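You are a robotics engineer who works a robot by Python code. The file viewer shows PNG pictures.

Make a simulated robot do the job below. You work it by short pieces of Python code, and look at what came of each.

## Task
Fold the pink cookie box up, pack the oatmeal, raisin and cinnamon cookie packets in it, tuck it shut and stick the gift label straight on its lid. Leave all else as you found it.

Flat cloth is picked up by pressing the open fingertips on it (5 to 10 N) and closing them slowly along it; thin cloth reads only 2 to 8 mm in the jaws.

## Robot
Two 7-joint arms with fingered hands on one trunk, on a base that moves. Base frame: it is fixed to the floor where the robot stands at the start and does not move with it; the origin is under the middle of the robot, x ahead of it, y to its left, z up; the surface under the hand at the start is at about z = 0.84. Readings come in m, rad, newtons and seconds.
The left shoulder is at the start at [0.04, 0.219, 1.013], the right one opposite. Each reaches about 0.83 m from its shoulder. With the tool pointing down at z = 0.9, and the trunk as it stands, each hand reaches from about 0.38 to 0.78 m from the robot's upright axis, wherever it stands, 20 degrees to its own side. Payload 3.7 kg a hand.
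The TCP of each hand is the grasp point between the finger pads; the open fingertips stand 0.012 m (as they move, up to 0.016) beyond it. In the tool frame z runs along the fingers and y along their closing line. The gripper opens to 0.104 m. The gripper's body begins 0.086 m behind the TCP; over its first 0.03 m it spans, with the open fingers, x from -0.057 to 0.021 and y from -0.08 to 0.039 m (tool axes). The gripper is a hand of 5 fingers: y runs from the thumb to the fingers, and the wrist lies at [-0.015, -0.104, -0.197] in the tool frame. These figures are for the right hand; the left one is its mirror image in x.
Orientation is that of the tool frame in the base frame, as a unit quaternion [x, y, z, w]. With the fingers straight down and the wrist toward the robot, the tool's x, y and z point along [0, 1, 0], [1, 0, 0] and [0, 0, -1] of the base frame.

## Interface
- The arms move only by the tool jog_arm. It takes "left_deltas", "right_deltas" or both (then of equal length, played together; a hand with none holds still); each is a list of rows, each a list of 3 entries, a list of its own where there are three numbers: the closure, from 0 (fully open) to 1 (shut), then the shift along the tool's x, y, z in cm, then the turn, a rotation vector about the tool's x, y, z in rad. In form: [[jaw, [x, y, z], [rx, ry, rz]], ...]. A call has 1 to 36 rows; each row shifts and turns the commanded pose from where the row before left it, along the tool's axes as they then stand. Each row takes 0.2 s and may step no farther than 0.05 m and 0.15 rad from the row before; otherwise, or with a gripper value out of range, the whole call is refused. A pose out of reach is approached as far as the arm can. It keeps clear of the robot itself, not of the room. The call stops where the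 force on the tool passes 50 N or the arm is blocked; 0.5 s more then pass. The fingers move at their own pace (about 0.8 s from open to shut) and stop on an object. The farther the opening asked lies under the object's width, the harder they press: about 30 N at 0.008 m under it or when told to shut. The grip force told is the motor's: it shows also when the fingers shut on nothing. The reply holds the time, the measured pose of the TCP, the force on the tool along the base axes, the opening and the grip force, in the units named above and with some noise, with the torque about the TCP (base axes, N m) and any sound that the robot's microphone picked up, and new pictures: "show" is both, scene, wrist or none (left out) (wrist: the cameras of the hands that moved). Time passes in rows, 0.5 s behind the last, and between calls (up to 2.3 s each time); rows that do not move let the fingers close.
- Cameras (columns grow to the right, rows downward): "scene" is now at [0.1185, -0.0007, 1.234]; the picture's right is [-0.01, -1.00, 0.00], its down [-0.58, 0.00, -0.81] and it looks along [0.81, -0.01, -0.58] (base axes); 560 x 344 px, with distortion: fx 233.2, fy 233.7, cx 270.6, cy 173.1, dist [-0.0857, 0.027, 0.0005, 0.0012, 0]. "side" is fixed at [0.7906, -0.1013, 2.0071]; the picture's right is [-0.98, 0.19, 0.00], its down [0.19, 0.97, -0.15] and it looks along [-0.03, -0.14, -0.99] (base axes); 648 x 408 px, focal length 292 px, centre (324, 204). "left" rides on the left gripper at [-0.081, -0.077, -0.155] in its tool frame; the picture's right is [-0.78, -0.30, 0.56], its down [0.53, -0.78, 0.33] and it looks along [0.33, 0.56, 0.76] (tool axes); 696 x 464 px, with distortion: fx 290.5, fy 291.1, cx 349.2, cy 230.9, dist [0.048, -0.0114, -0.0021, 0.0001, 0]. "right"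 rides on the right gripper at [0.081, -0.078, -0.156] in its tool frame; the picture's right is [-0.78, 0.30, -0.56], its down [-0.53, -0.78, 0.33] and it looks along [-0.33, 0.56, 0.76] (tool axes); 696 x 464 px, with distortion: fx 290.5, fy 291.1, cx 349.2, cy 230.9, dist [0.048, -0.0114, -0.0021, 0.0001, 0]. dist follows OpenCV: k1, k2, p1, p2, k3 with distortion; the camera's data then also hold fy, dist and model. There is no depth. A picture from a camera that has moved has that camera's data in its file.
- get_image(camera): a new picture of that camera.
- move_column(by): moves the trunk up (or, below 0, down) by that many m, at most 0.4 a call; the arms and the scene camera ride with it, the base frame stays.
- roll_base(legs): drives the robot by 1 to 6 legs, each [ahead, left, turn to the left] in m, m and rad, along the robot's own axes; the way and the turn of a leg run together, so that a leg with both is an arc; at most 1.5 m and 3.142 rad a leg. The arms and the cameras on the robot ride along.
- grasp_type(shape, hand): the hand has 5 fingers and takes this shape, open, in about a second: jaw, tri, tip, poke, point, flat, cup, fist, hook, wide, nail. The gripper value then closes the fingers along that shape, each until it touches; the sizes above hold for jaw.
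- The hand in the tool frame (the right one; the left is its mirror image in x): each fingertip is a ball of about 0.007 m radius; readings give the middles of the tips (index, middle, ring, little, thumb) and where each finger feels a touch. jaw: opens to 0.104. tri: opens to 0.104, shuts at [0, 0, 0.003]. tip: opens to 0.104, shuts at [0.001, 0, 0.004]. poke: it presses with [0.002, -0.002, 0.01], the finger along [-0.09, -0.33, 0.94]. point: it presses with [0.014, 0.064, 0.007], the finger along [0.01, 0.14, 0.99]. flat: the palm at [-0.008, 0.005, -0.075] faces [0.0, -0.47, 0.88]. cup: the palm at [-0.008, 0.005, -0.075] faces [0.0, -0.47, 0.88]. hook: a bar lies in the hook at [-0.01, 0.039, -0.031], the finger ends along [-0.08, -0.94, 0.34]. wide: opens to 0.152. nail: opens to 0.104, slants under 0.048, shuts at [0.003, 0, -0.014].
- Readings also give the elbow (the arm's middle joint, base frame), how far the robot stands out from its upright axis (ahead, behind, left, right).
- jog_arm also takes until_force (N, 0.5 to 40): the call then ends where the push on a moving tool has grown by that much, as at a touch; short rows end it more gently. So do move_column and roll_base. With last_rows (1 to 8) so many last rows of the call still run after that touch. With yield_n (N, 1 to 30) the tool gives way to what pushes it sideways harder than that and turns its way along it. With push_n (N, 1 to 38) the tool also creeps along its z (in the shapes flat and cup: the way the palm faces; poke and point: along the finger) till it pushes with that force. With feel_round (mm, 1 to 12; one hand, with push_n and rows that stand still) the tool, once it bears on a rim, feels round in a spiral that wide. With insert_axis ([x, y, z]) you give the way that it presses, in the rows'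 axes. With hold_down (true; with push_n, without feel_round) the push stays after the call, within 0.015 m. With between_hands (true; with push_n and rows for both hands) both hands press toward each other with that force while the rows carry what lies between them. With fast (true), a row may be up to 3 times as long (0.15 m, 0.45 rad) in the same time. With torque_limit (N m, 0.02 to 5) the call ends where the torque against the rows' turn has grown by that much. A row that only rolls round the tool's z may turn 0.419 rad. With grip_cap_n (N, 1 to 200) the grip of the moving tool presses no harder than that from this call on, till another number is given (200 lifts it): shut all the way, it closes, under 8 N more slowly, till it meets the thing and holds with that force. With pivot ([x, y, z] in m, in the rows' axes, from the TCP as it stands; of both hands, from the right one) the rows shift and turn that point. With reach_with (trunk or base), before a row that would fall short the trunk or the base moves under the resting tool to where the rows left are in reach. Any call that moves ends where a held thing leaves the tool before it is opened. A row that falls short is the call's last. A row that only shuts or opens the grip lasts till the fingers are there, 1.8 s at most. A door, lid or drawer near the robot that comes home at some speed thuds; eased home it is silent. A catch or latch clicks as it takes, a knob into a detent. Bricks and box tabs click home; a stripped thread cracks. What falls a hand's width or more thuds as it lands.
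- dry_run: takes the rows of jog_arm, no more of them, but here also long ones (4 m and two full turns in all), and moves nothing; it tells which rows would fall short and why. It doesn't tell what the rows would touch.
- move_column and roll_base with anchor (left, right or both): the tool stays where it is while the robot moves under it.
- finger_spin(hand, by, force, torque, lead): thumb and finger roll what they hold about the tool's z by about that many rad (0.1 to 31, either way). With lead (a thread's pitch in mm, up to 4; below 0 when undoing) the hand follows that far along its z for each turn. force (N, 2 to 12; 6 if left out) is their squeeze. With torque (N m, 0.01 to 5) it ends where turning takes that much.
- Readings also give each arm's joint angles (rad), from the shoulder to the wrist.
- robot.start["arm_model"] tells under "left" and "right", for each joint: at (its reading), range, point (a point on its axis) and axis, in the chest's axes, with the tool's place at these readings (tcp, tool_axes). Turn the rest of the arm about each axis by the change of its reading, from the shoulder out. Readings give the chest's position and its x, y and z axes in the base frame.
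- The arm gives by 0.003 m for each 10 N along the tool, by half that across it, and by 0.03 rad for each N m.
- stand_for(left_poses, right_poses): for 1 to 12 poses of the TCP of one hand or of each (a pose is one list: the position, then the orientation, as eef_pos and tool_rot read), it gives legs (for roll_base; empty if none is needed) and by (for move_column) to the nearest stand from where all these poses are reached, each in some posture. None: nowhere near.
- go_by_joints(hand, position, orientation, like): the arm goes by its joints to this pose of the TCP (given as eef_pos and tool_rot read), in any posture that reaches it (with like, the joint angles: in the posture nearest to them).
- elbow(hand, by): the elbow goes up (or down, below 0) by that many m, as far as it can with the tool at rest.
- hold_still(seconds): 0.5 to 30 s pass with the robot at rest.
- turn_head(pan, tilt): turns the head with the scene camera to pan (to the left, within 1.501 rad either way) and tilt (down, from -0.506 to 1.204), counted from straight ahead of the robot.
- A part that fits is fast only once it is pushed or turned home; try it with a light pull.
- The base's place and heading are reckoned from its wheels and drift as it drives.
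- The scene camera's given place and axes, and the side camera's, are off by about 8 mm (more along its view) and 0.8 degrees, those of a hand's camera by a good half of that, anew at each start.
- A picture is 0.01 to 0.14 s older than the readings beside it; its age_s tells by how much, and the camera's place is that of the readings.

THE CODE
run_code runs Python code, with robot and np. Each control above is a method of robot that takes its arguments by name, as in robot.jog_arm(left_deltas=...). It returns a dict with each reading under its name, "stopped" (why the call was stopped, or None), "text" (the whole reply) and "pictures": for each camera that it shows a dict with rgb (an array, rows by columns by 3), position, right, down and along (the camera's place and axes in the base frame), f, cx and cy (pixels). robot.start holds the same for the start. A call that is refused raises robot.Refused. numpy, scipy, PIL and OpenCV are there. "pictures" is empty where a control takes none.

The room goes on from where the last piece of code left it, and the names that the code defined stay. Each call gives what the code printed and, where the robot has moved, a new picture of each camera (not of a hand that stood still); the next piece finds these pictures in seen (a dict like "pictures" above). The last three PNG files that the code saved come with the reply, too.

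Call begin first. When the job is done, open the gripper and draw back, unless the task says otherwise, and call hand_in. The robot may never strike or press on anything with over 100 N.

Request:
begin()

```text
The code runs in /workdir/runs/start0.
clock: 0.0
left_eef_pos: [0.4795, 0.2071, 1.1023]
left_tool_rot: [0.707, 0.707, -0.001, -0.001]
left_contact_force: [0.2, -0.1, 0.8]
left_moment: [-0.01, 0.04, -0.02]
left_finger_gap: 0.1036
left_gripper_force: 0.0
left_shape: jaw
left_fingertips: [[-0.0054, 0.057, 0.0034], [0.0108, 0.059, 0.0038], [0.0282, 0.0606, -0.0005], [0.0425, 0.0574, -0.0192], [0.0001, -0.0593, 0.0022]]
left_joint angles: [1.813, 0.667, -0.878, 1.662, 1.265, -2.012, 0.815]
left_elbow: [0.2893, 0.4005, 1.0872]
right_eef_pos: [0.5463, -0.2241, 1.1224]
right_tool_rot: [0.707, 0.707, -0.001, 0.0]
right_contact_force: [-0.6, 0.5, 0.0]
right_moment: [0.0, 0.0, -0.01]
right_finger_gap: 0.1034
right_gripper_force: 0.1
right_shape: jaw
right_fingertips: [[0.006, 0.0582, 0.0032], [-0.0109, 0.0593, 0.004], [-0.0284, 0.0591, 0.0005], [-0.0425, 0.0577, -0.0187], [-0.0011, -0.0584, 0.0021]]
right_joint angles: [2.061, 0.658, -1.292, 1.335, -1.735, 1.719, -2.494]
right_elbow: [0.27, -0.3962, 1.1425]
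trunk travel left (down, up): [-0.25, 0.221]
robot x, y, heading: [-0.0021, 0.0026, -0.003]
stands out: [0.622, 0.419, 0.483, 0.472]
chest position: [0.0024, 0.0005, 1.0115]
chest axes: [[1.0, 0.0, -0.0018], [0.0, 1.0, 0.0], [0.0018, 0.0, 1.0]]
head pan, tilt: [-0.007, 0.621]
at 0 s; pictures: scene, right, left, side
```

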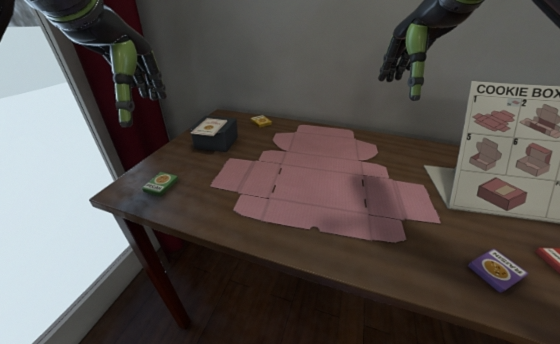

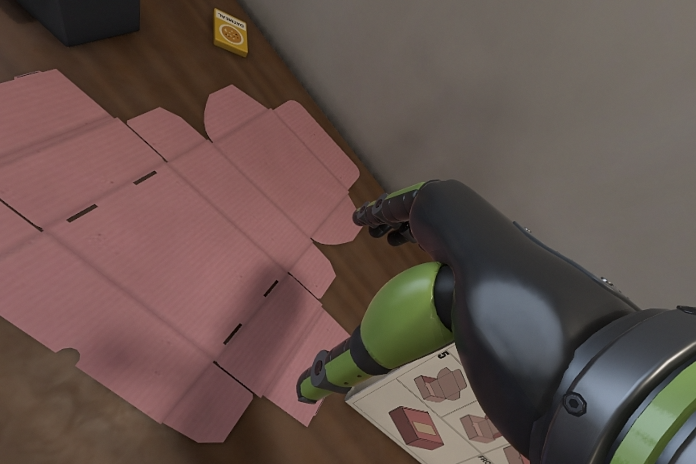

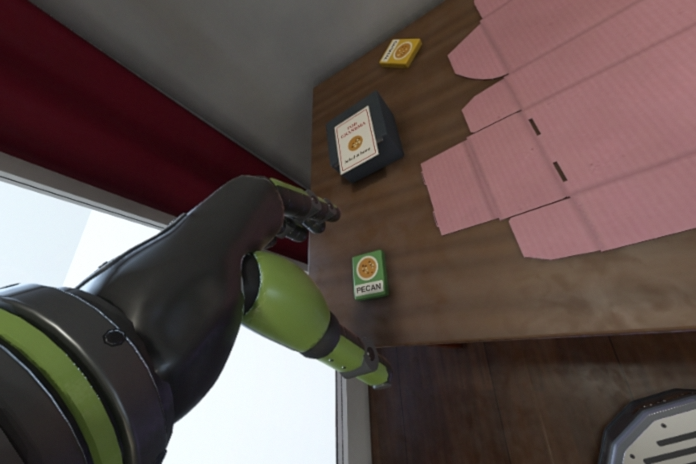

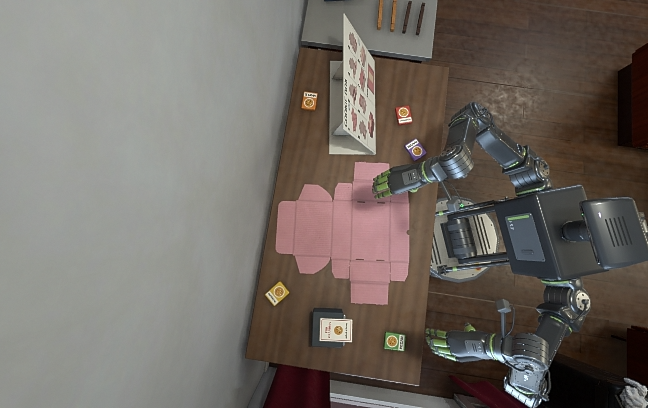

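```python
import numpy as np, cv2
from PIL import Image
print(robot.start.keys())
print(robot.start['arm_model'])
for k,v in robot.start['pictures'].items():
    print(k,{a:b for a,b in v.items() if a!='rgb'})
def save(img,name,scale=1,crop=None):
    if isinstance(img,dict): img=img['rgb']
    if crop is not None:
        x0,y0,x1,y1=crop; img=img[y0:y1,x0:x1]
    im=Image.fromarray(img)
    if scale!=1: im=im.resize((int(im.width*scale),int(im.height*scale)),Image.LANCZOS)
    im.save(name)
save(robot.start['pictures']['side'],'side.png',4,(230,0,470,400))
r=robot.turn_head(pan=-0.65,tilt=0.5)
print(r['text'])
save(r['pictures']['scene'],'sc.png',3)
```

```text
dict_keys(['stopped', 'text', 'clock', 'left_eef_pos', 'left_tool_rot', 'left_contact_force', 'left_moment', 'left_finger_gap', 'left_gripper_force', 'left_shape', 'left_fingertips', 'left_joint angles', 'left_elbow', 'right_eef_pos', 'right_tool_rot', 'right_contact_force', 'right_moment', 'right_finger_gap', 'right_gripper_force', 'right_shape', 'right_fingertips', 'right_joint angles', 'right_elbow', 'trunk travel left (down, up)', 'robot x, y, heading', 'stands out', 'chest position', 'chest axes', 'head pan, tilt', 'pictures', 'arm_model'])
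{'left': {'at': [1.81322, 0.66741, -0.87755, 1.66138, 1.26606, -2.01167, 0.81437], 'range': [[-1.15192, 2.96706], [-0.40143, 2.56563], [-2.56563, 2.56563], [0.03491, 2.51327], [-2.86234, 2.86234], [-2.00713, 2.00713], [-3.00197, 3.00197]], 'point': [[0.0382, 0.1506, 0.0007], [0.0382, 0.2192, 0.0007], [0.1107, 0.2781, 0.0187], [0.2861, 0.4034, 0.0756], [0.324, 0.353, 0.1477], [0.3713, 0.2221, 0.2901], [0.4045, 0.2221, 0.2462]], 'axis': [[0.0, -1.0, 0.0], [-0.2418, 0.0, 0.9703], [-0.7622, -0.6189, -0.1899], [0.5697, -0.5019, -0.6507], [-0.2373, 0.6576, -0.715], [-0.5797, -0.6865, -0.4391], [-0.6038, 0.0, 0.7972]], 'slides': [False, False, False, False, False, False, False], 'tcp': [0.4762, 0.2071, 0.0931], 'tool_axes': [[-0.0002, 1.0, -0.0001], [1.0, 0.0002, 0.0025], [0.0025, -0.0001, -1.0]]}, 'right': {'at': [2.06141, 0.65816, -1.29137, 1.33465, -1.73521, 1.71863, -2.49477], 'range': [[-1.15192, 2.96706], [-0.40143, 2.56563], [-2.56563, 2.56563], [0.03491, 2.51327], [-2.86234, 2.86234], [-2.00713, 2.00713], [-3.00197, 3.00197]], 'point': [[0.0382, -0.1506, 0.0007], [0.0382, -0.2191, 0.0007], [0.1045, -0.2773, 0.0363], [0.267, -0.3979, 0.1297], [0.3294, -0.3575, 0.1902], [0.4369, -0.2388, 0.3085], [0.4701, -0.2388, 0.2647]], 'axis': [[0.0, -1.0, 0.0], [0.4728, 0.0, -0.8812], [0.6971, -0.6117, 0.3741], [-0.6032, -0.2182, 0.7672], [0.5401, 0.5961, 0.5941], [-0.4804, 0.798, -0.364], [0.604, 0.0, -0.797]], 'slides': [False, False, False, False, False, False, False], 'tcp': [0.5419, -0.2238, 0.1116], 'tool_axes': [[0.0, 1.0, 0.0], [1.0, 0.0, 0.0027], [0.0027, 0.0, -1.0]]}}
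scene {'position': array([ 1.185e-01, -7.000e-04,  1.234e+00]), 'right': array([-0.0066, -1.    ,  0.    ]), 'down': array([-0.5841,  0.0039, -0.8117]), 'along': array([ 0.8117, -0.0054, -0.5841]), 'f': 233.2, 'cx': 270.6, 'cy': 173.1, 'fy': 233.7, 'dist': array([-0.0857,  0.027 ,  0.0005,  0.0012,  0.    ]), 'model': 'radial', 'age_s': 0.043}
right {'position': array([ 0.47  , -0.143 ,  1.2775]), 'right': array([ 0.2975, -0.776 ,  0.5562]), 'down': array([-0.7768, -0.5354, -0.3313]), 'along': array([ 0.555 , -0.3335, -0.7621]), 'f': 290.5, 'cx': 349.2, 'cy': 230.9, 'fy': 291.1, 'dist': array([ 0.048 , -0.0114, -0.0021,  0.0001,  0.    ]), 'model': 'radial', 'age_s': 0.051}
left {'position': array([0.4052, 0.1258, 1.2591]), 'right': array([-0.2964, -0.776 , -0.5568]), 'down': array([-0.7768,  0.535 , -0.3323]), 'along': array([ 0.5557,  0.334 , -0.7613]), 'f': 290.5, 'cx': 349.2, 'cy': 230.9, 'fy': 291.1, 'dist': array([ 0.048 , -0.0114, -0.0021,  0.0001,  0.    ]), 'model': 'radial', 'age_s': 0.02}
side {'position': array([ 0.7906, -0.1013,  2.0071]), 'right': array([-0.9821,  0.1886,  0.    ]), 'down': array([ 0.1866,  0.9714, -0.1468]), 'along': array([-0.0277, -0.1442, -0.9892]), 'f': 291.8, 'cx': 324.0, 'cy': 204.0, 'age_s': 0.081}
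clock: 1.4
left_eef_pos: [0.4797, 0.207, 1.1022]
left_tool_rot: [0.707, 0.707, -0.001, -0.001]
left_contact_force: [0.0, -0.1, 0.5]
left_moment: [0.01, 0.01, 0.0]
left_finger_gap: 0.1036
left_gripper_force: 0.1
left_shape: jaw
left_fingertips: [[-0.0054, 0.057, 0.0034], [0.0108, 0.059, 0.0038], [0.0282, 0.0606, -0.0005], [0.0425, 0.0574, -0.0192], [0.0001, -0.0593, 0.0022]]
left_joint angles: [1.813, 0.667, -0.878, 1.66, 1.265, -2.012, 0.813]
left_elbow: [0.2893, 0.4005, 1.0872]
right_eef_pos: [0.5465, -0.2241, 1.1223]
right_tool_rot: [0.707, 0.707, -0.001, 0.0]
right_contact_force: [0.1, -0.4, -0.2]
right_moment: [-0.02, 0.02, 0.04]
right_finger_gap: 0.1034
right_gripper_force: 0.0
right_shape: jaw
right_fingertips: [[0.006, 0.0582, 0.0032], [-0.0109, 0.0593, 0.004], [-0.0284, 0.0591, 0.0005], [-0.0425, 0.0577, -0.0187], [-0.0011, -0.0584, 0.0021]]
right_joint angles: [2.061, 0.658, -1.292, 1.333, -1.735, 1.719, -2.496]
right_elbow: [0.27, -0.3962, 1.1425]
trunk travel left (down, up): [-0.25, 0.221]
robot x, y, heading: [-0.0021, 0.0026, -0.003]
stands out: [0.622, 0.419, 0.483, 0.472]
chest position: [0.0023, 0.0004, 1.0115]
chest axes: [[1.0, 0.0, -0.0018], [0.0, 1.0, 0.0001], [0.0018, -0.0001, 1.0]]
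head pan, tilt: [-0.648, 0.497]
at 1 s; pictures: scene, side, side.png, sc.png
```

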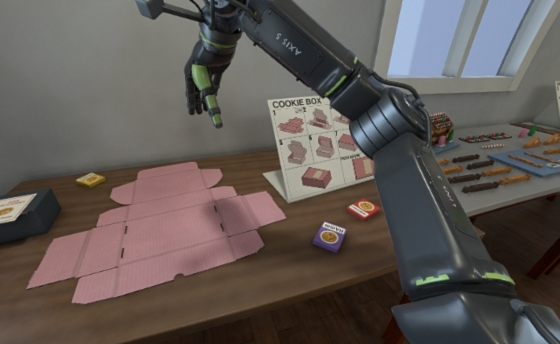

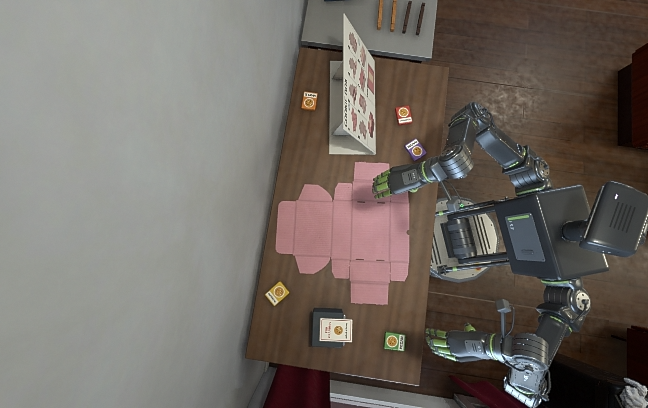

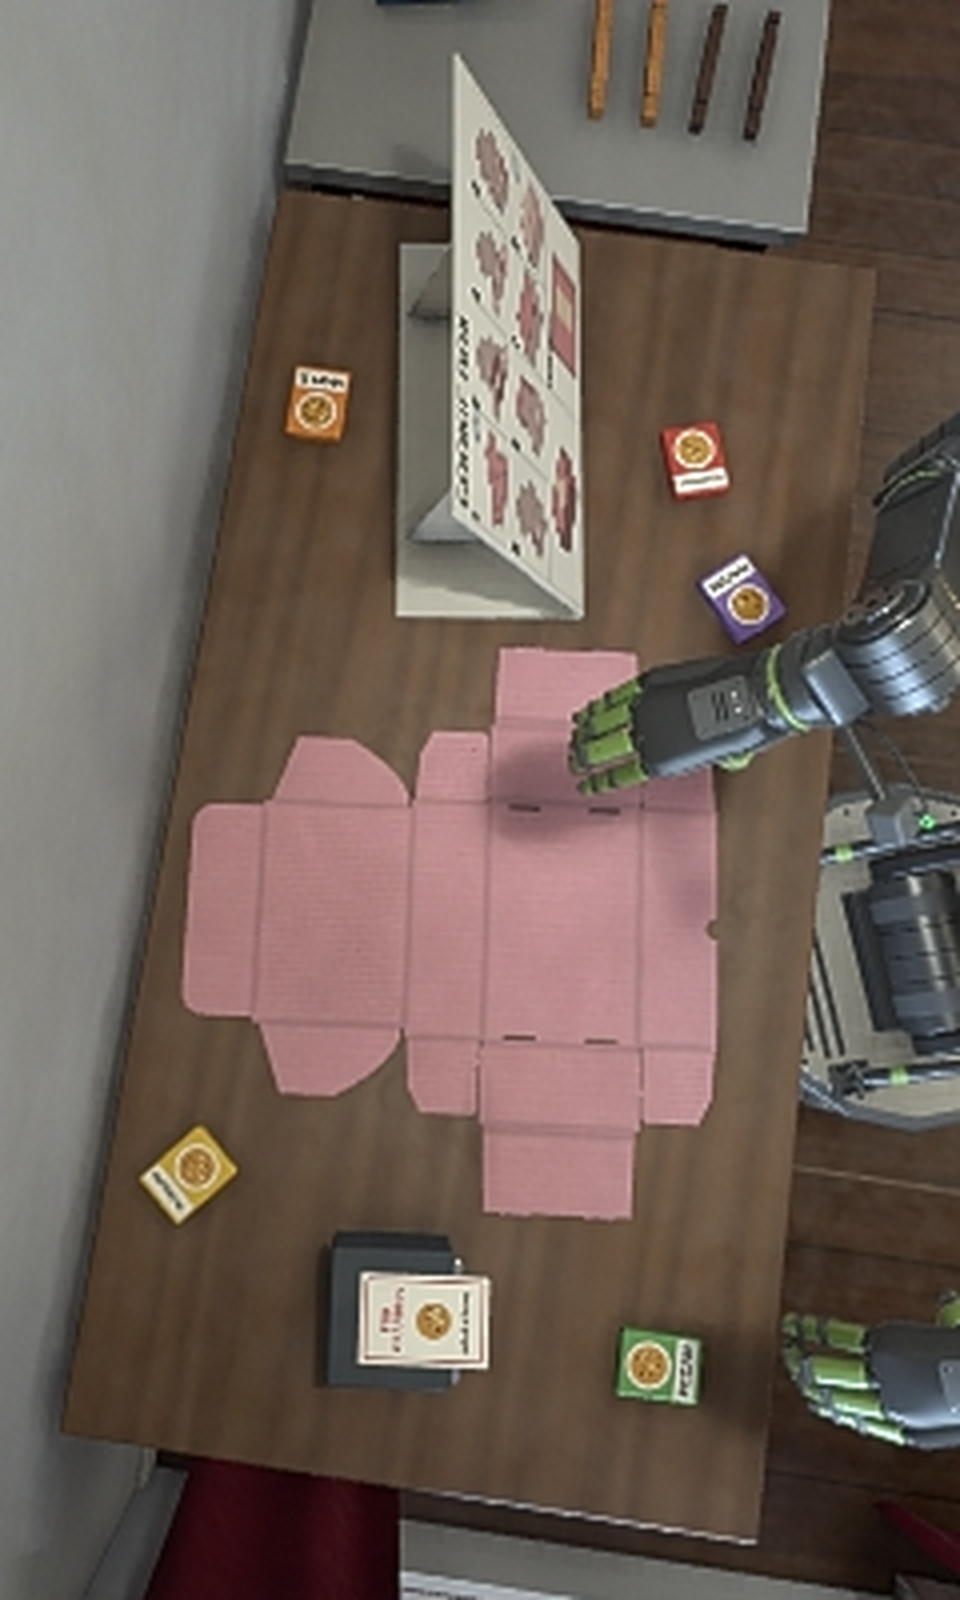

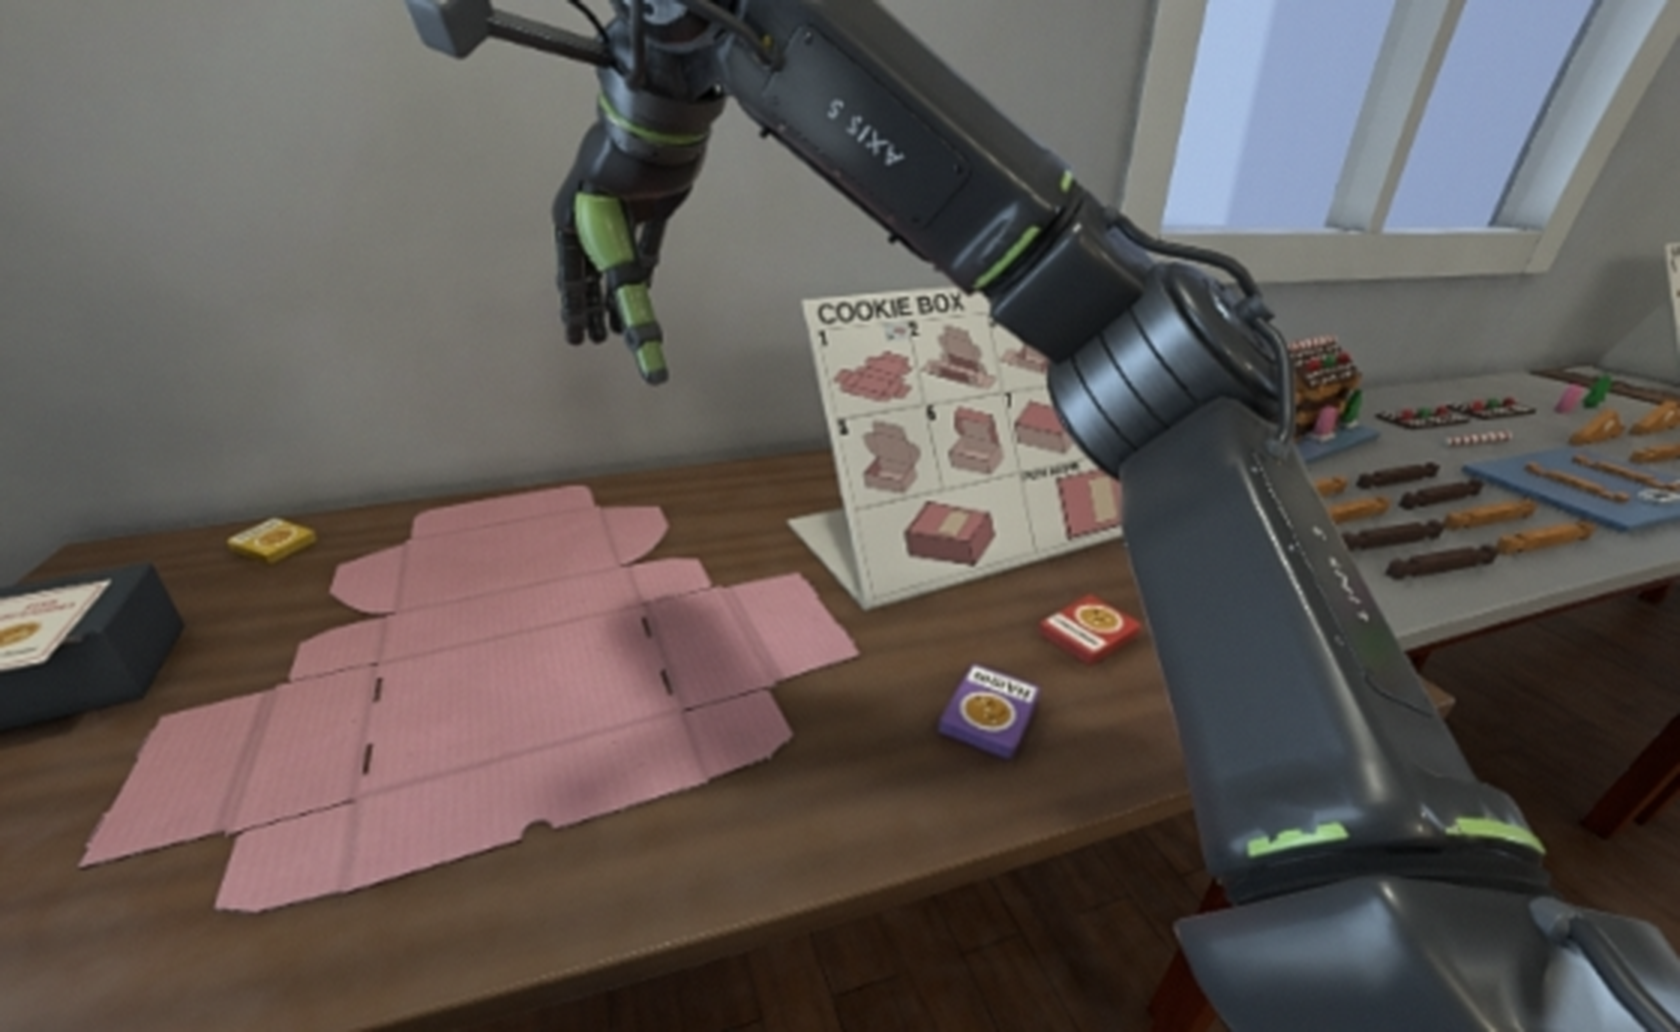

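```python
from scipy.spatial.transform import Rotation as Rot, Slerp
np.set_printoptions(precision=4,suppress=True,linewidth=160)
def ray(pic,u,v):
    f=pic['f']; fy=pic.get('fy',f)
    K=np.array([[f,0,pic['cx']],[0,fy,pic['cy']],[0,0,1.]])
    d=np.array(pic.get('dist',np.zeros(5)),float)
    p=cv2.undistortPointsIter(np.array([[[u,v]]],float),K,d,None,None,(cv2.TERM_CRITERIA_COUNT|cv2.TERM_CRITERIA_EPS,50,1e-9))[0,0]
    r=p[0]*np.array(pic['right'])+p[1]*np.array(pic['down'])+np.array(pic['along'])
    return np.array(pic['position']),r/np.linalg.norm(r)
def onz(pic,u,v,z=0.84):
    o,r=ray(pic,u,v); t=(z-o[2])/r[2]; return o+t*r
def proj(pic,P):
    P=np.atleast_2d(P).astype(float)
    f=pic['f']; fy=pic.get('fy',f)
    K=np.array([[f,0,pic['cx']],[0,fy,pic['cy']],[0,0,1.]])
    d=np.array(pic.get('dist',np.zeros(5)),float)
    Rm=np.array([pic['right'],pic['down'],pic['along']])
    Q=(P-pic['position'])@Rm.T
    uv,_=cv2.projectPoints(Q,np.zeros(3),np.zeros(3),K,d)
    return uv[:,0,:]
def tri(obs):
    A=np.zeros((3,3));b=np.zeros(3)
    for pic,u,v in obs:
        o,r=ray(pic,u,v); M=np.eye(3)-np.outer(r,r); A+=M;b+=M@o
    p=np.linalg.solve(A,b)
    return p,[np.linalg.norm(np.cross(p-ray(pic,u,v)[0],ray(pic,u,v)[1])) for pic,u,v in obs]
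def topview(pic,x0,x1,y0,y1,z=0.84,res=0.001,grid=0.05):
    # up = +x, left = +y
    xs=np.arange(x1,x0,-res); ys=np.arange(y1,y0,-res)
    X,Y=np.meshgrid(xs,ys,indexing='ij')
    P=np.stack([X.ravel(),Y.ravel(),np.full(X.size,z)],1)
    Rm=np.array([pic['right'],pic['down'],pic['along']])
    Q=(P-pic['position'])@Rm.T
    a=Q[:,0]/Q[:,2]; b=Q[:,1]/Q[:,2]
    k1,k2,p1,p2,k3=pic.get('dist',np.zeros(5))
    r2=a*a+b*b; s=1+k1*r2+k2*r2*r2+k3*r2**3
    ad=a*s+2*p1*a*b+p2*(r2+2*a*a); bd=b*s+p1*(r2+2*b*b)+2*p2*a*b
    u=pic['f']*ad+pic['cx']; v=pic.get('fy',pic['f'])*bd+pic['cy']
    bad=(Q[:,2]<0.01)|(r2>3)
    u[bad]=-1;v[bad]=-1
    im=cv2.remap(pic['rgb'],u.reshape(X.shape).astype(np.float32),v.reshape(X.shape).astype(np.float32),cv2.INTER_CUBIC)
    im=np.ascontiguousarray(im)
    if grid:
        ov=im.copy()
        for x in np.arange(np.ceil(x0/grid)*grid,x1,grid):
            i=int(round((x1-x)/res)); cv2.line(ov,(0,i),(im.shape[1],i),(0,255,255),1)
        for y in np.arange(np.ceil(y0/grid)*grid,y1,grid):
            j=int(round((y1-y)/res)); cv2.line(ov,(j,0),(j,im.shape[0]),(0,255,255),1)
        im=cv2.addWeighted(im,0.75,ov,0.25,0)
        for x in np.arange(np.ceil(x0/grid)*grid,x1,grid):
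            i=int(round((x1-x)/res)); cv2.putText(im,'%.2f'%x,(2,i-2),0,0.4,(255,255,0),1)
        for y in np.arange(np.ceil(y0/grid)*grid,y1,grid):
            j=int(round((y1-y)/res)); cv2.putText(im,'%.2f'%y,(j+2,12),0,0.4,(255,255,0),1)
    return im
S=robot.start['pictures']
save(topview(S['side'],0.2,1.2,-0.9,0.55),'t_side.png')
save(topview(S['scene'],0.2,1.2,-0.9,0.55),'t_scene.png')
save(topview(S['right'],0.2,1.2,-0.9,0.55),'t_right.png')
```

```text
at 1 s; pictures: t_side.png, t_scene.png, t_right.png
```

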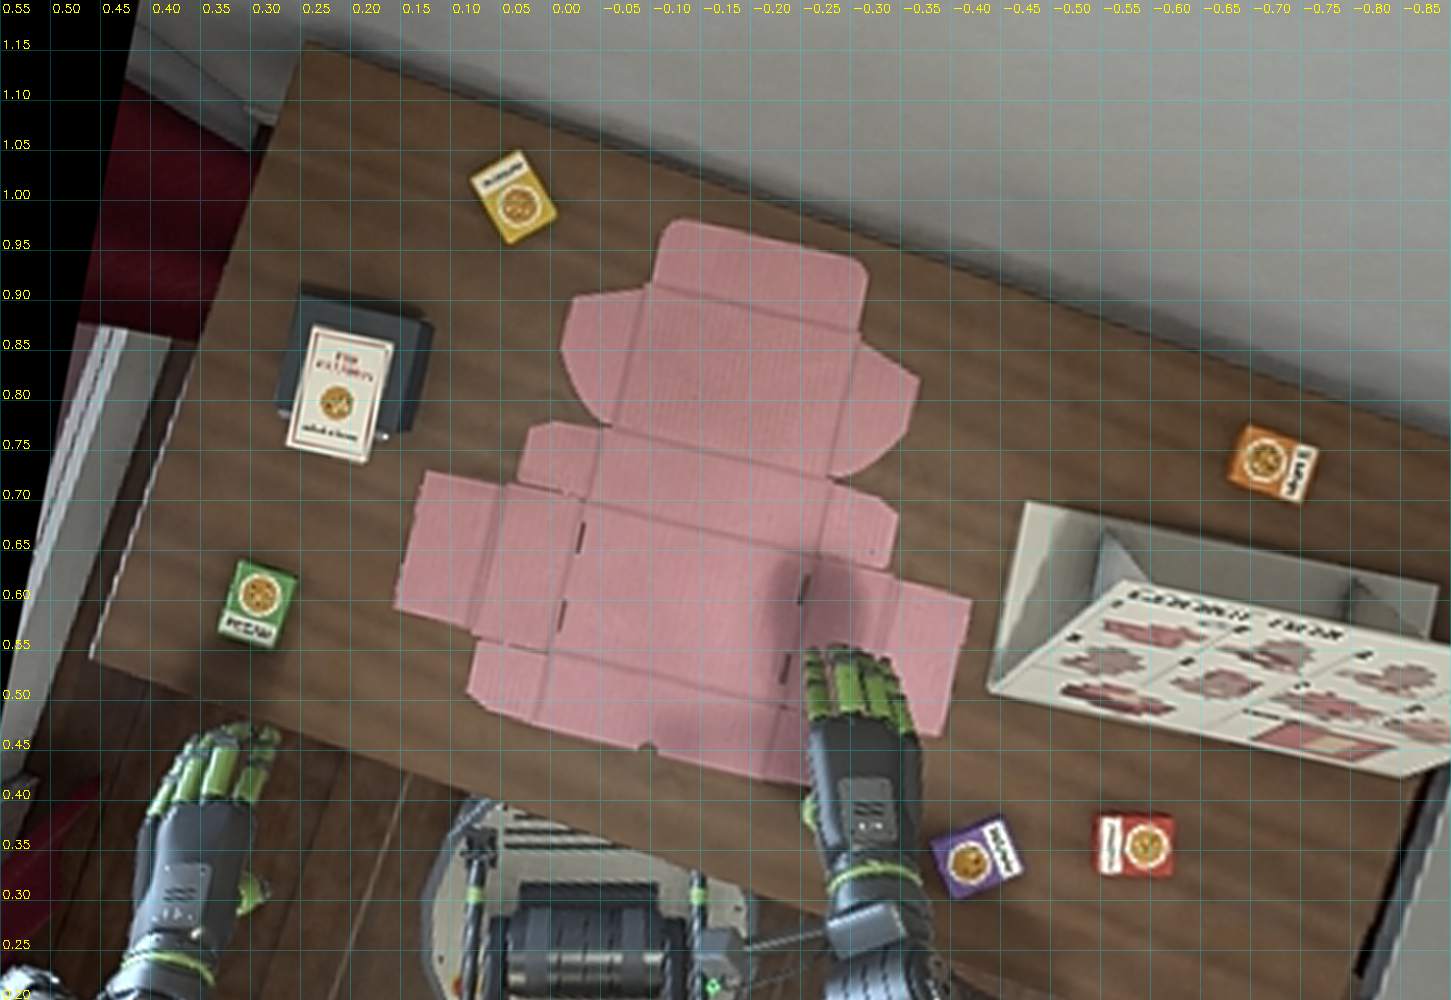

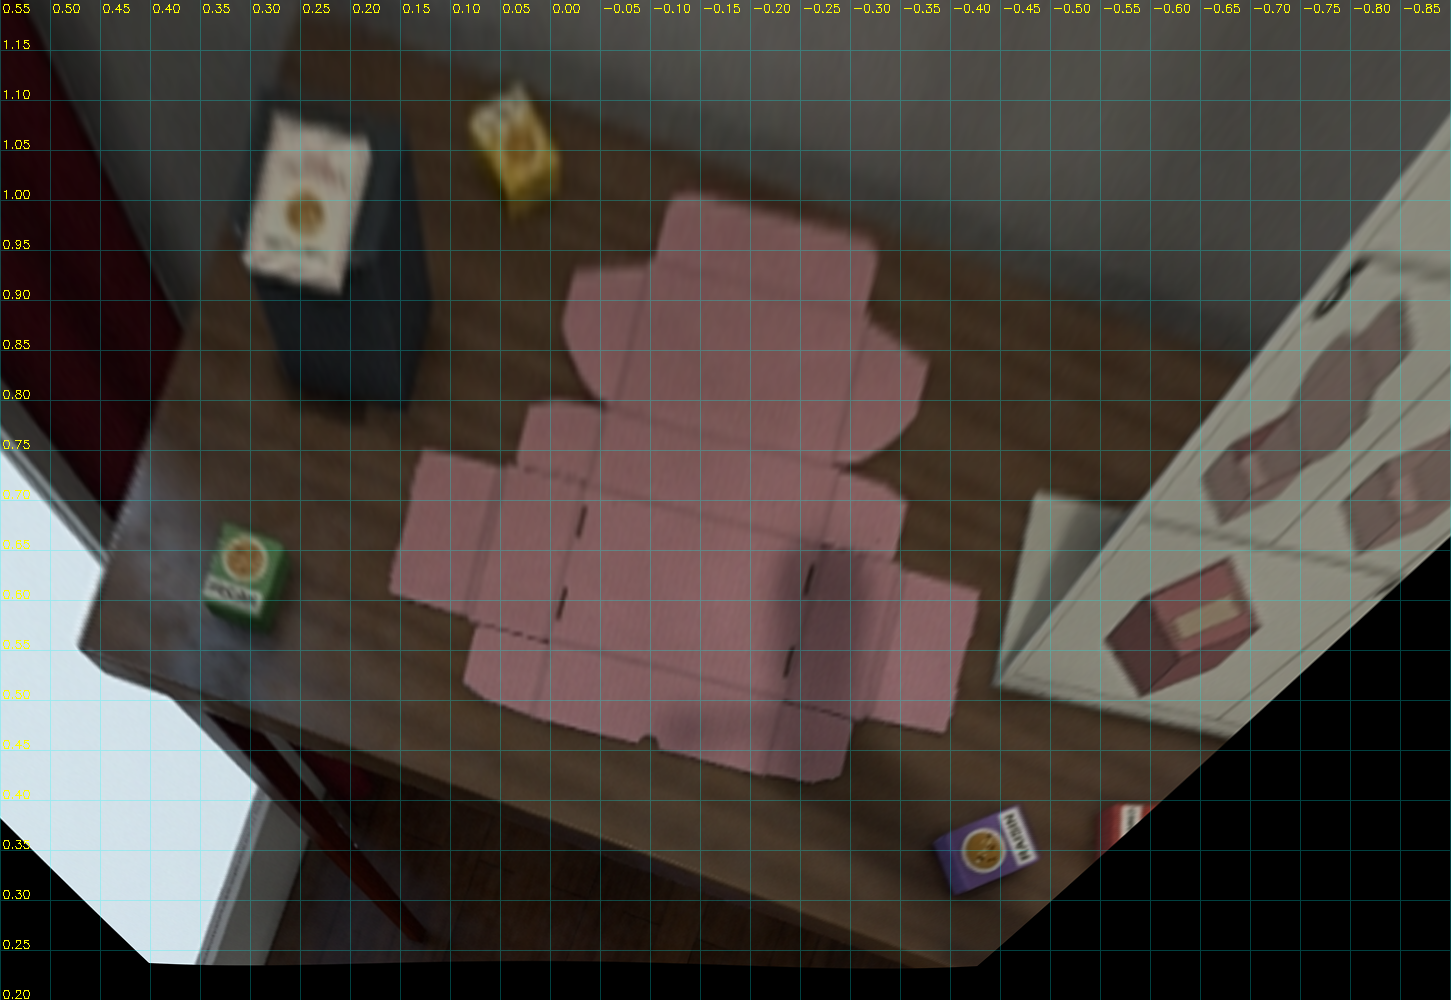

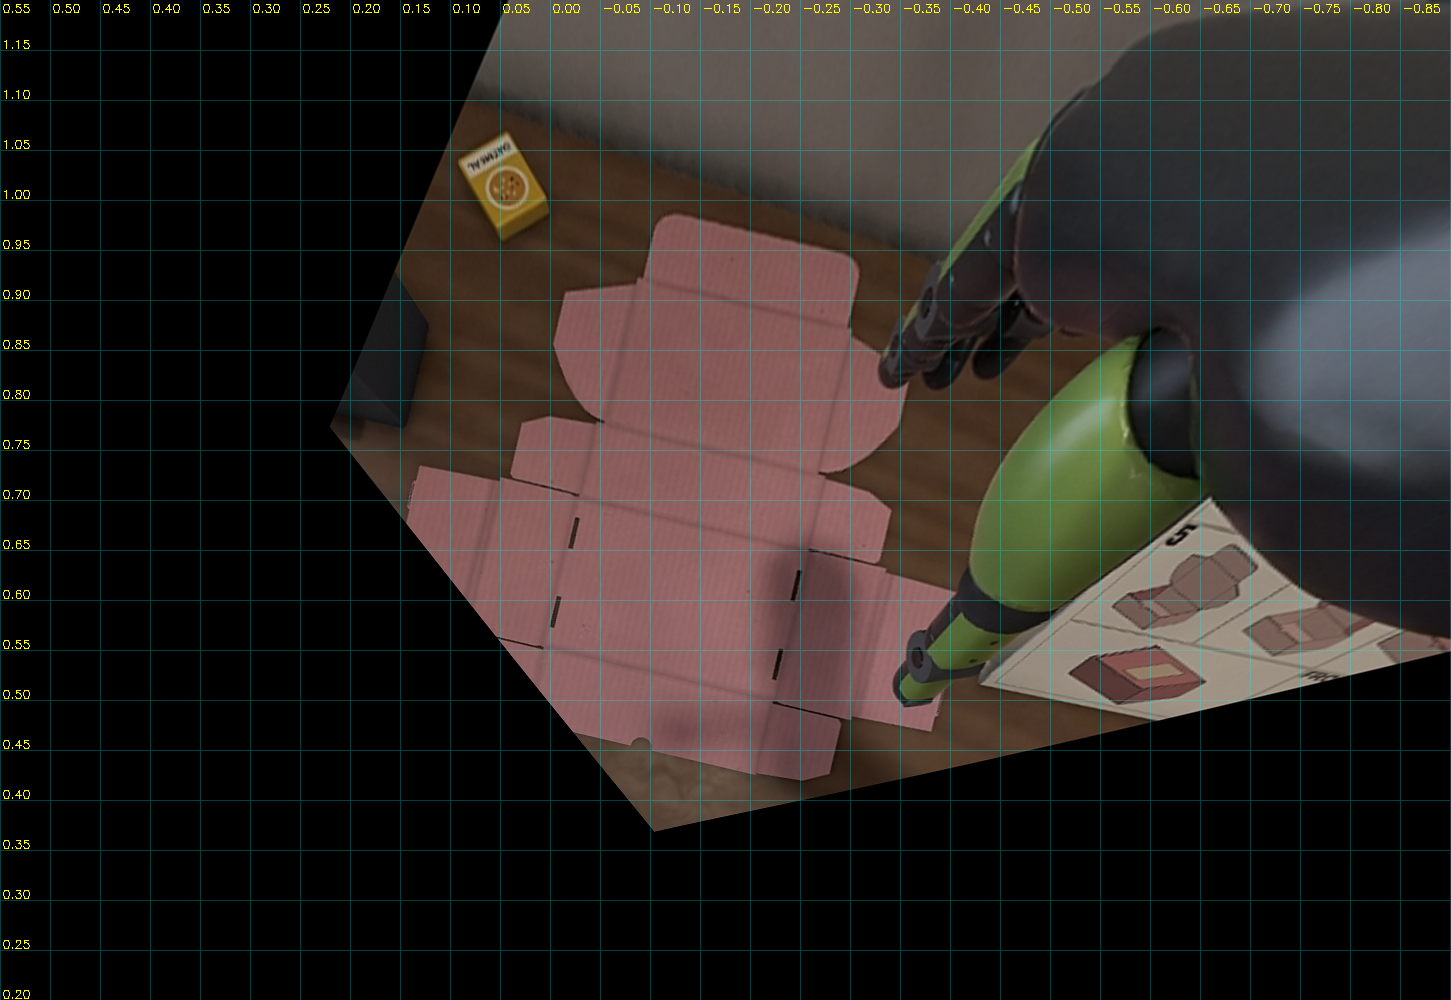

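```python
ST={}
def upd(r):
    for k,v in r.items():
        if k not in('pictures',): ST[k]=v
    return r
upd(r)
def pose(h):
    return np.array(ST[h+'_eef_pos'],float), Rot.from_quat(ST[h+'_tool_rot']).as_matrix()
def Rz(d): return Rot.from_euler('z',d,degrees=True).as_matrix()
def Ry(d): return Rot.from_euler('y',d,degrees=True).as_matrix()
def Rx(d): return Rot.from_euler('x',d,degrees=True).as_matrix()
RD=np.array([[0,1,0],[1,0,0],[0,0,-1.]]).T
def q(R): return list(Rot.from_matrix(R).as_quat())
JAW={'left':0.0,'right':0.0}
def brief(r,hands=('left','right')):
    print('t=%.1f stopped=%s'%(r['clock'],r['stopped']))
    for h in hands:
        print(' ',h,'p',np.array(r[h+'_eef_pos']),'F',np.array(r[h+'_contact_force']),'M',np.array(r[h+'_moment']),'gap',r[h+'_finger_gap'],'grip',r[h+'_gripper_force'])
    known=('clock','left_','right_','trunk travel','robot x','stands out','chest ','head pan')
    for l in r['text'].split('\n'):
        if not l.startswith(known) or 'touch' in l or 'mean' in l: print('   |',l)
def mkrows(p0,R0,wps,jaw0,step=0.03,ang=0.12):
    rows=[];p=p0.copy();R=R0.copy();j=jaw0
    for w in wps:
        p1,R1=np.array(w[0],float),w[1]
        j1=w[2] if len(w)>2 and w[2] is not None else j
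        rv=Rot.from_matrix(R.T@R1).as_rotvec()
        n=w[3] if len(w)>3 else max(1,int(np.ceil(max(np.linalg.norm(p1-p)/step,np.linalg.norm(rv)/ang)-1e-6)))
        d=(p1-p)/n
        for i in range(n):
            rows.append([float(j+(j1-j)*(i+1)/n),[float(x) for x in R.T@d*100],[float(x) for x in rv/n]])
            R=R@Rot.from_rotvec(rv/n).as_matrix()
        p=p1;j=j1
    return rows
def dry(h,wps):
    p,R=pose(h)
    rows=mkrows(p,R,wps,JAW[h],step=10,ang=3)
    r=robot.dry_run(**{h+'_deltas':rows}); print(r['text']); return r
CAM={}
for h in('left','right'):
    p=np.array(robot.start[h+'_eef_pos']);R=Rot.from_quat(robot.start[h+'_tool_rot']).as_matrix();c=S[h]
    CAM[h]=(R.T@(c['position']-p),R.T@np.array([c['right'],c['down'],c['along']]).T)
    print(h,CAM[h])
print(r['right_tool_rot'],r['right_eef_pos'])
Rv=Rz(-50)@Ry(-30)@RD
print(Rv@CAM['right'][1], Rv@CAM['right'][0])
pv=np.array([0.27,-0.52,1.16])-Rv@CAM['right'][0]
print(pv)
dry('right',[(pv,Rv)])
```

```text
left (array([-0.0813, -0.0747, -0.1566]), array([[-0.776 ,  0.535 ,  0.334 ],
       [-0.2948, -0.7759,  0.5579],
       [ 0.5576,  0.3345,  0.7597]]))
right (array([ 0.0809, -0.0765, -0.1551]), array([[-0.7768, -0.5349, -0.3324],
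       [ 0.2967, -0.7763,  0.5561],
       [-0.5555,  0.3332,  0.7618]]))
[0.707, 0.707, -0.001, 0.0] [0.5465, -0.2241, 1.1223]
[[-0.6084 -0.7349  0.2997]
 [-0.4834  0.0436 -0.8744]
 [ 0.6295 -0.6767 -0.3817]] [-0.0305  0.1622  0.0961]
[ 0.3005 -0.6822  1.0639]
every row is in reach
right fingertips at the last pose, as now bent (base frame): [[0.337, -0.718, 1.089], [0.325, -0.73, 1.089], [0.31, -0.739, 1.093], [0.292, -0.74, 1.108], [0.267, -0.643, 1.032]]
at 1 s; pictures: scene, side
```

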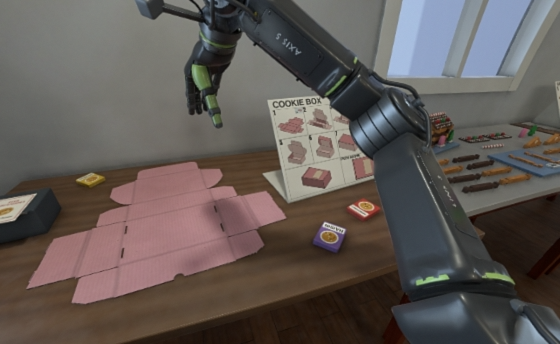

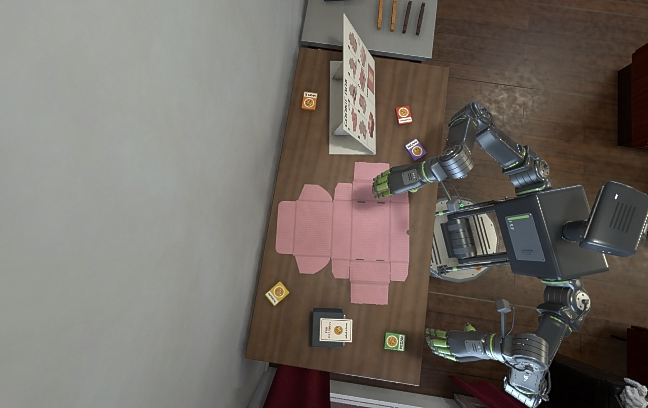

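```python
print('card top-left',tri([(S['side'],343.75,128),(S['scene'],471,81),(r['pictures']['scene'],268,100)]))
CMD={h:pose(h) for h in ('left','right')}
def go(h,wps,step=0.03,ang=0.12,show='none',quiet=False,frm=None,**kw):
    p,R=frm if frm is not None else pose(h)
    rows=mkrows(p,R,wps,JAW[h],step,ang)
    for i in range(0,len(rows),36):
        ch=rows[i:i+36]
        r=upd(robot.jog_arm(**{h+'_deltas':ch},show=show,**kw))
        JAW[h]=ch[-1][0]
        if r['stopped']: break
    if not quiet:
        brief(r,(h,))
        pp,RR=pose(h)
        print('  err mm',(pp-np.array(wps[-1][0]))*1000,'deg %.1f'%np.degrees(Rot.from_matrix(RR.T@wps[-1][1]).magnitude()))
    return r
Rv=Rz(-20)@Ry(-25)@RD
pv=np.array([0.22,-0.55,1.19])-Rv@CAM['right'][0]
print(pv)
wps=[((0.40,-0.35,1.13),Ry(-15)@RD),((0.33,-0.55,1.12),Rv),(pv,Rv)]
d=dry('right',wps)
if 'every row is in reach' in d['text']:
    r=go('right',wps)
    im=robot.get_image('right')['pictures']['right']
    save(im,'a.png',2)
```

```text
card top-left (array([ 0.6542, -0.4667,  1.1102]), [np.float64(0.0030362142320850835), np.float64(0.0015181740839560717), np.float64(0.002316632718906628)])
[ 0.3191 -0.6721  1.0818]
right hand would fall short: row 3 (row 3: joint 7 at its end (1 is at the shoulder); short by 0.05 m and 0.0 rad; another posture of the arm reaches the last pose; with reach_with the robot looks for a place from which the rows are in reach)
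right fingertips at the last pose, as now bent (base frame): [[0.37, -0.685, 1.103], [0.365, -0.701, 1.102], [0.358, -0.716, 1.106], [0.344, -0.727, 1.122], [0.268, -0.654, 1.054]]
at 1 s; pictures: scene, side
```

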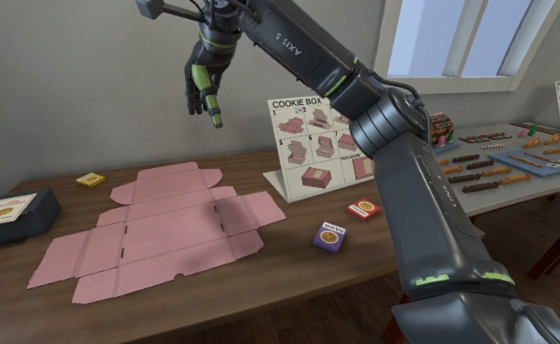

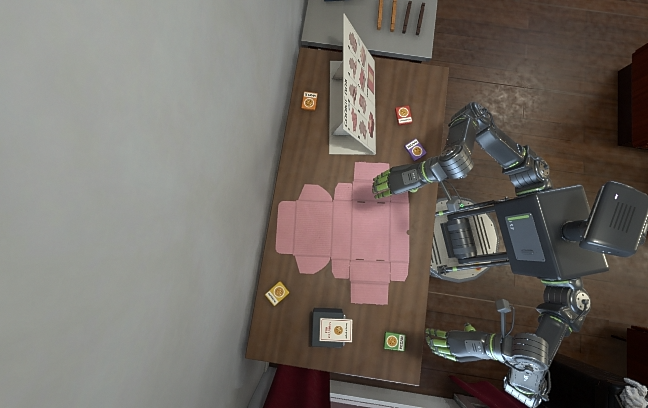

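```python
from scipy.optimize import least_squares
AM=robot.start['arm_model']
def chest():
    return np.array(ST['chest position'],float),np.array(ST['chest axes'],float).T
def rod(a,t):
    K=np.array([[0,-a[2],a[1]],[a[2],0,-a[0]],[-a[1],a[0],0]])
    return np.eye(3)+np.sin(t)*K+(1-np.cos(t))*K@K
for h in AM:
    m=AM[h]; m['_p']=np.array(m['point']); m['_a']=np.array(m['axis']); m['_a']/=np.linalg.norm(m['_a'],axis=1)[:,None]
    m['_R']=Rot.from_matrix(np.array(m['tool_axes']).T).as_matrix()
def fk(h,qq,ch=None,full=False):
    m=AM[h]; cp,cR=ch if ch is not None else chest()
    R=cR.copy();t=cp.copy();pts=[];axs=[]
    for i in range(7):
        pts.append(R@m['_p'][i]+t); axs.append(R@m['_a'][i])
        Ri=rod(m['_a'][i],qq[i]-m['at'][i]); ti=m['_p'][i]-Ri@m['_p'][i]
        t=R@ti+t; R=R@Ri
    p=R@np.array(m['tcp'])+t; Rt=R@m['_R']
    if full: return p,Rt,np.array(pts),np.array(axs)
    return p,Rt
def ik(h,p,R,q0,ch=None,iters=80,center=0.0):
    rg=np.array(AM[h]['range']); lo=rg[:,0]+0.03; hi=rg[:,1]-0.03
    qq=np.clip(np.array(q0,float),lo,hi); mid=rg.mean(1); half=(rg[:,1]-rg[:,0])/2
    for it in range(iters):
        pp,RR,pts,axs=fk(h,qq,ch,True)
        e=np.r_[p-pp,0.3*Rot.from_matrix(R@RR.T).as_rotvec()]
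        J=np.r_[np.cross(axs,pp-pts).T,0.3*axs.T]
        act=np.ones(7)
        for k in range(3):
            Ja=J*act; Ji=Ja.T@np.linalg.inv(Ja@Ja.T+1e-4*np.eye(6))
            dq=Ji@e
            if center and it<iters-15:
                g=-center*((qq-mid)/half)**5*act; dq=dq+(g-Ji@(Ja@g))
            bl=((qq<=lo+1e-9)&(dq<0))|((qq>=hi-1e-9)&(dq>0))
            if not bl.any(): break
            act[bl]=0
        n=np.abs(dq).max()
        if n>0.3: dq*=0.3/n
        qq=np.clip(qq+dq,lo,hi)
        if not center and np.linalg.norm(e)<1e-4: break
    pp,RR=fk(h,qq,ch)
    return qq,np.linalg.norm(p-pp),Rot.from_matrix(R@RR.T).magnitude()
def margin(h,qq):
    rg=np.array(AM[h]['range']); return np.minimum(qq-rg[:,0],rg[:,1]-qq)
def postures(h,p,R,n=25,ch=None):
    rg=np.array(AM[h]['range']); out=[]; rs=np.random.RandomState(0)
    for i in range(n):
        q0=rg[:,0]+rs.rand(7)*(rg[:,1]-rg[:,0])
        qq,e,a=ik(h,np.array(p),R,q0,ch,center=0.3)
        if e<0.002 and a<0.01 and not any(np.abs(qq-o).max()<0.3 for o in out): out.append(qq)
    return out
for h in AM:
    print(h,fk(h,ST[h+'_joint angles'])[0],ST[h+'_eef_pos'])
    for qq in postures(h,*pose(h)): print('  ',qq,'m %.2f'%margin(h,qq).min(),fk(h,qq,full=True)[2][3])
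for qq in postures('right',pv,Rv): print('  ',qq,'m %.2f'%margin(h,qq).min(),fk(h,qq,full=True)[2][3])
```

```text
left [0.479  0.2077 1.1036] [0.4797, 0.207, 1.1022]
   [-0.5164  2.4113  1.0729  1.659  -1.28    1.34   -2.3235] m 0.15 [0.1712 0.418  1.2232]
   [ 2.2897  0.7945 -1.5847  1.6589 -1.5141  1.6061 -2.2767] m 0.40 [0.2187 0.4318 1.1677]
   [-0.5307  2.4058  1.0946  1.6591  1.8497 -1.3525  0.8223] m 0.16 [0.1734 0.4192 1.2206]
   [ 2.2578  0.7941 -1.5397  1.659   1.6072 -1.6303  0.8665] m 0.38 [0.2231 0.4318 1.1626]
right [ 0.5446 -0.2238  1.1217] [0.5465, -0.2241, 1.1223]
   [-0.662   2.5169  1.1286  1.3213 -1.2883  1.3559 -2.5244] m 0.05 [ 0.2119 -0.3896  1.218 ]
   [ 2.7132 -0.3714  2.4918  1.3214  0.8572  1.0852  2.5989] m 0.03 [ 0.1795 -0.1149  1.2784]
   [ 2.2452  0.6703 -1.6066  1.3211 -1.5447  1.5608 -2.4925] m 0.45 [ 0.2447 -0.4001  1.1744]
   [-0.6735  2.5126  1.1497  1.3213  1.8391 -1.3667  0.6203] m 0.05 [ 0.2136 -0.3906  1.2158]
   [ 2.1981  0.6702 -1.5266  1.3213  1.5485 -1.6008  0.6493] m 0.41 [ 0.2512 -0.4001  1.1659]
   [ 0.3331  1.2943  1.0054  1.5338 -2.092   1.7266  2.972 ] m 0.03 [ 0.0737 -0.5284  0.9491]
   [ 0.4629  2.5153 -0.9308  1.534   0.009   0.5189  2.2661] m 0.05 [-0.0594 -0.4176  1.2389]
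   [2.4774 0.3369 1.4353 1.5339 1.8039 1.4533 1.4656] m 0.49 [ 0.2188 -0.3422  1.2443]
   [-0.1431  1.3461  1.3251  1.534   1.1881 -1.6032 -0.1093] m 0.40 [ 0.038  -0.5321  0.9601]
   [ 2.3889  0.351   1.3705  1.5338 -1.2516 -1.5411 -1.651 ] m 0.47 [ 0.2365 -0.3461  1.2273]
at 1 s; pictures: none, as the robot has not moved
```

```python
r=upd(robot.move_column(by=0.18)); brief(r); print(r['chest position'],r['trunk travel left (down, up)'])
for qq in postures('right',pv,Rv): print('  ',qq,'m %.2f'%margin(h,qq).min(),fk(h,qq,full=True)[2][3])
pt=np.array([0.42,-0.40,1.22]);Rt=Ry(-25)@RD
for qq in postures('right',pt,Rt): print('  t',qq,'m %.2f'%margin(h,qq).min(),fk(h,qq,full=True)[2][3])
```

```text
t=4.2 stopped=None
  left p [0.4802 0.2063 1.2831] F [0.7 0.4 0.2] M [-0.03  0.01 -0.01] gap 0.1036 grip 0.0
  right p [ 0.5468 -0.2245  1.3008] F [-0.5  1.3  0.1] M [ 0.   -0.01 -0.02] gap 0.1034 grip 0.1
[0.0033, -0.0003, 1.1916] [-0.43, 0.041]
   [ 0.026   0.8194  1.2245  1.7592 -2.1784  1.5425  2.7762] m 0.23 [ 0.0534 -0.4639  0.9896]
   [ 2.5653  2.2017 -1.8138  1.7591 -1.8918  1.1577  2.972 ] m 0.03 [-0.048  -0.4869  1.0459]
   [-0.2994  0.8921  1.2668  1.7594  1.1306 -1.333  -0.2433] m 0.67 [-0.0072 -0.4782  1.0143]
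   [ 2.1384  0.4937  1.6871  1.7593 -0.9801 -1.5232 -2.0552] m 0.48 [ 0.2704 -0.3872  1.3351]
   [ 0.4343  2.3205 -1.2246  1.7591 -2.0333 -0.2956 -2.1485] m 0.25 [-0.0373 -0.4643  1.3786]
   [2.364  0.5239 1.7584 1.7593 2.014  1.3362 0.9794] m 0.60 [ 0.23   -0.3951  1.3781]
   [ 0.7129  2.2575 -1.2591  1.7594  0.2219  0.1576  1.7374] m 0.31 [-0.0756 -0.4767  1.3372]
  t [ 1.6005  1.6832 -0.9642  2.1589 -1.7427  1.1485 -2.5947] m 0.35 [ 0.0219 -0.5364  1.203 ]
  t [ 0.06    1.423   0.7027  2.1591  1.3213 -1.3464  0.5025] m 0.35 [ 0.0588 -0.5349  1.1591]
  t [ 2.3911 -0.3561  1.7011  2.159  -1.2428 -1.5267 -1.8264] m 0.05 [ 0.251  -0.1274  1.4127]
  t [-0.1249  1.4481  0.8638  2.1589 -1.8054  1.3095 -2.6299] m 0.35 [ 0.0514 -0.536   1.1669]
  t [ 2.4782 -0.3419  1.783   2.159   1.861   1.4415  1.2879] m 0.06 [ 0.233  -0.1315  1.43  ]
  t [ 0.9565  1.8282 -0.4415  2.1591  1.4718 -0.9568  0.5772] m 0.35 [-0.0072 -0.5283  1.2487]
at 4 s; pictures: scene, right, left, side
```

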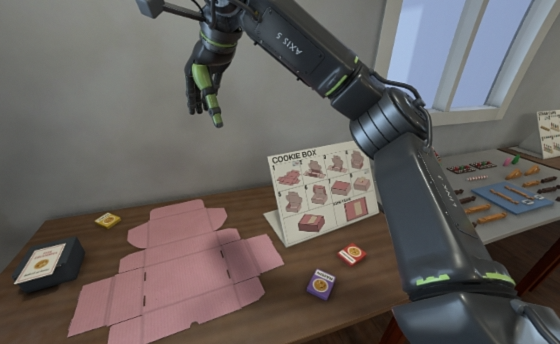

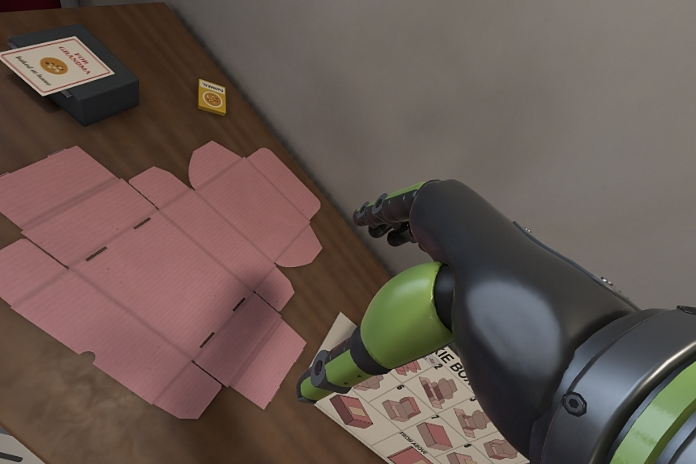

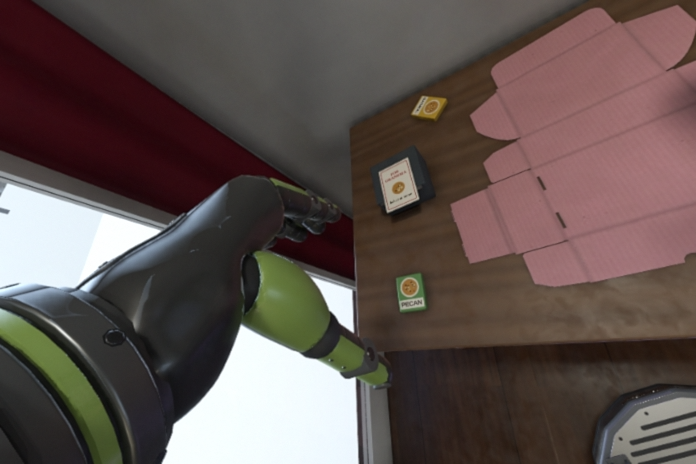

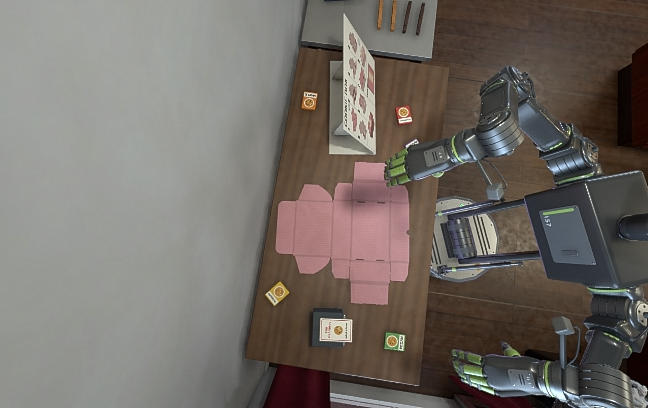

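```python
SEEN1=dict(seen)
try:
    r=upd(robot.go_by_joints(hand='right',position=[0.45,-0.38,1.25],orientation=q(Ry(-25)@RD),like=[0.96,1.5,-0.44,2.1,1.47,-1.0,0.58]))
    brief(r); print(r['right_joint angles'],r['right_elbow'])
except robot.Refused as e: print('refused',e)
```

```text
t=9.7 stopped=None
  left p [0.48   0.2061 1.2831] F [ 0.  -0.1  0.2] M [-0.02 -0.05 -0.01] gap 0.1036 grip 0.0
  right p [ 0.4511 -0.3797  1.2514] F [-0.6  0.8 -0.5] M [ 0.04 -0.01 -0.02] gap 0.1034 grip 0.1
[0.398, 1.991, 0.028, 2.065, 1.559, -0.808, 0.653] [0.0069, -0.5064, 1.3232]
at 10 s; pictures: scene, right, side
```

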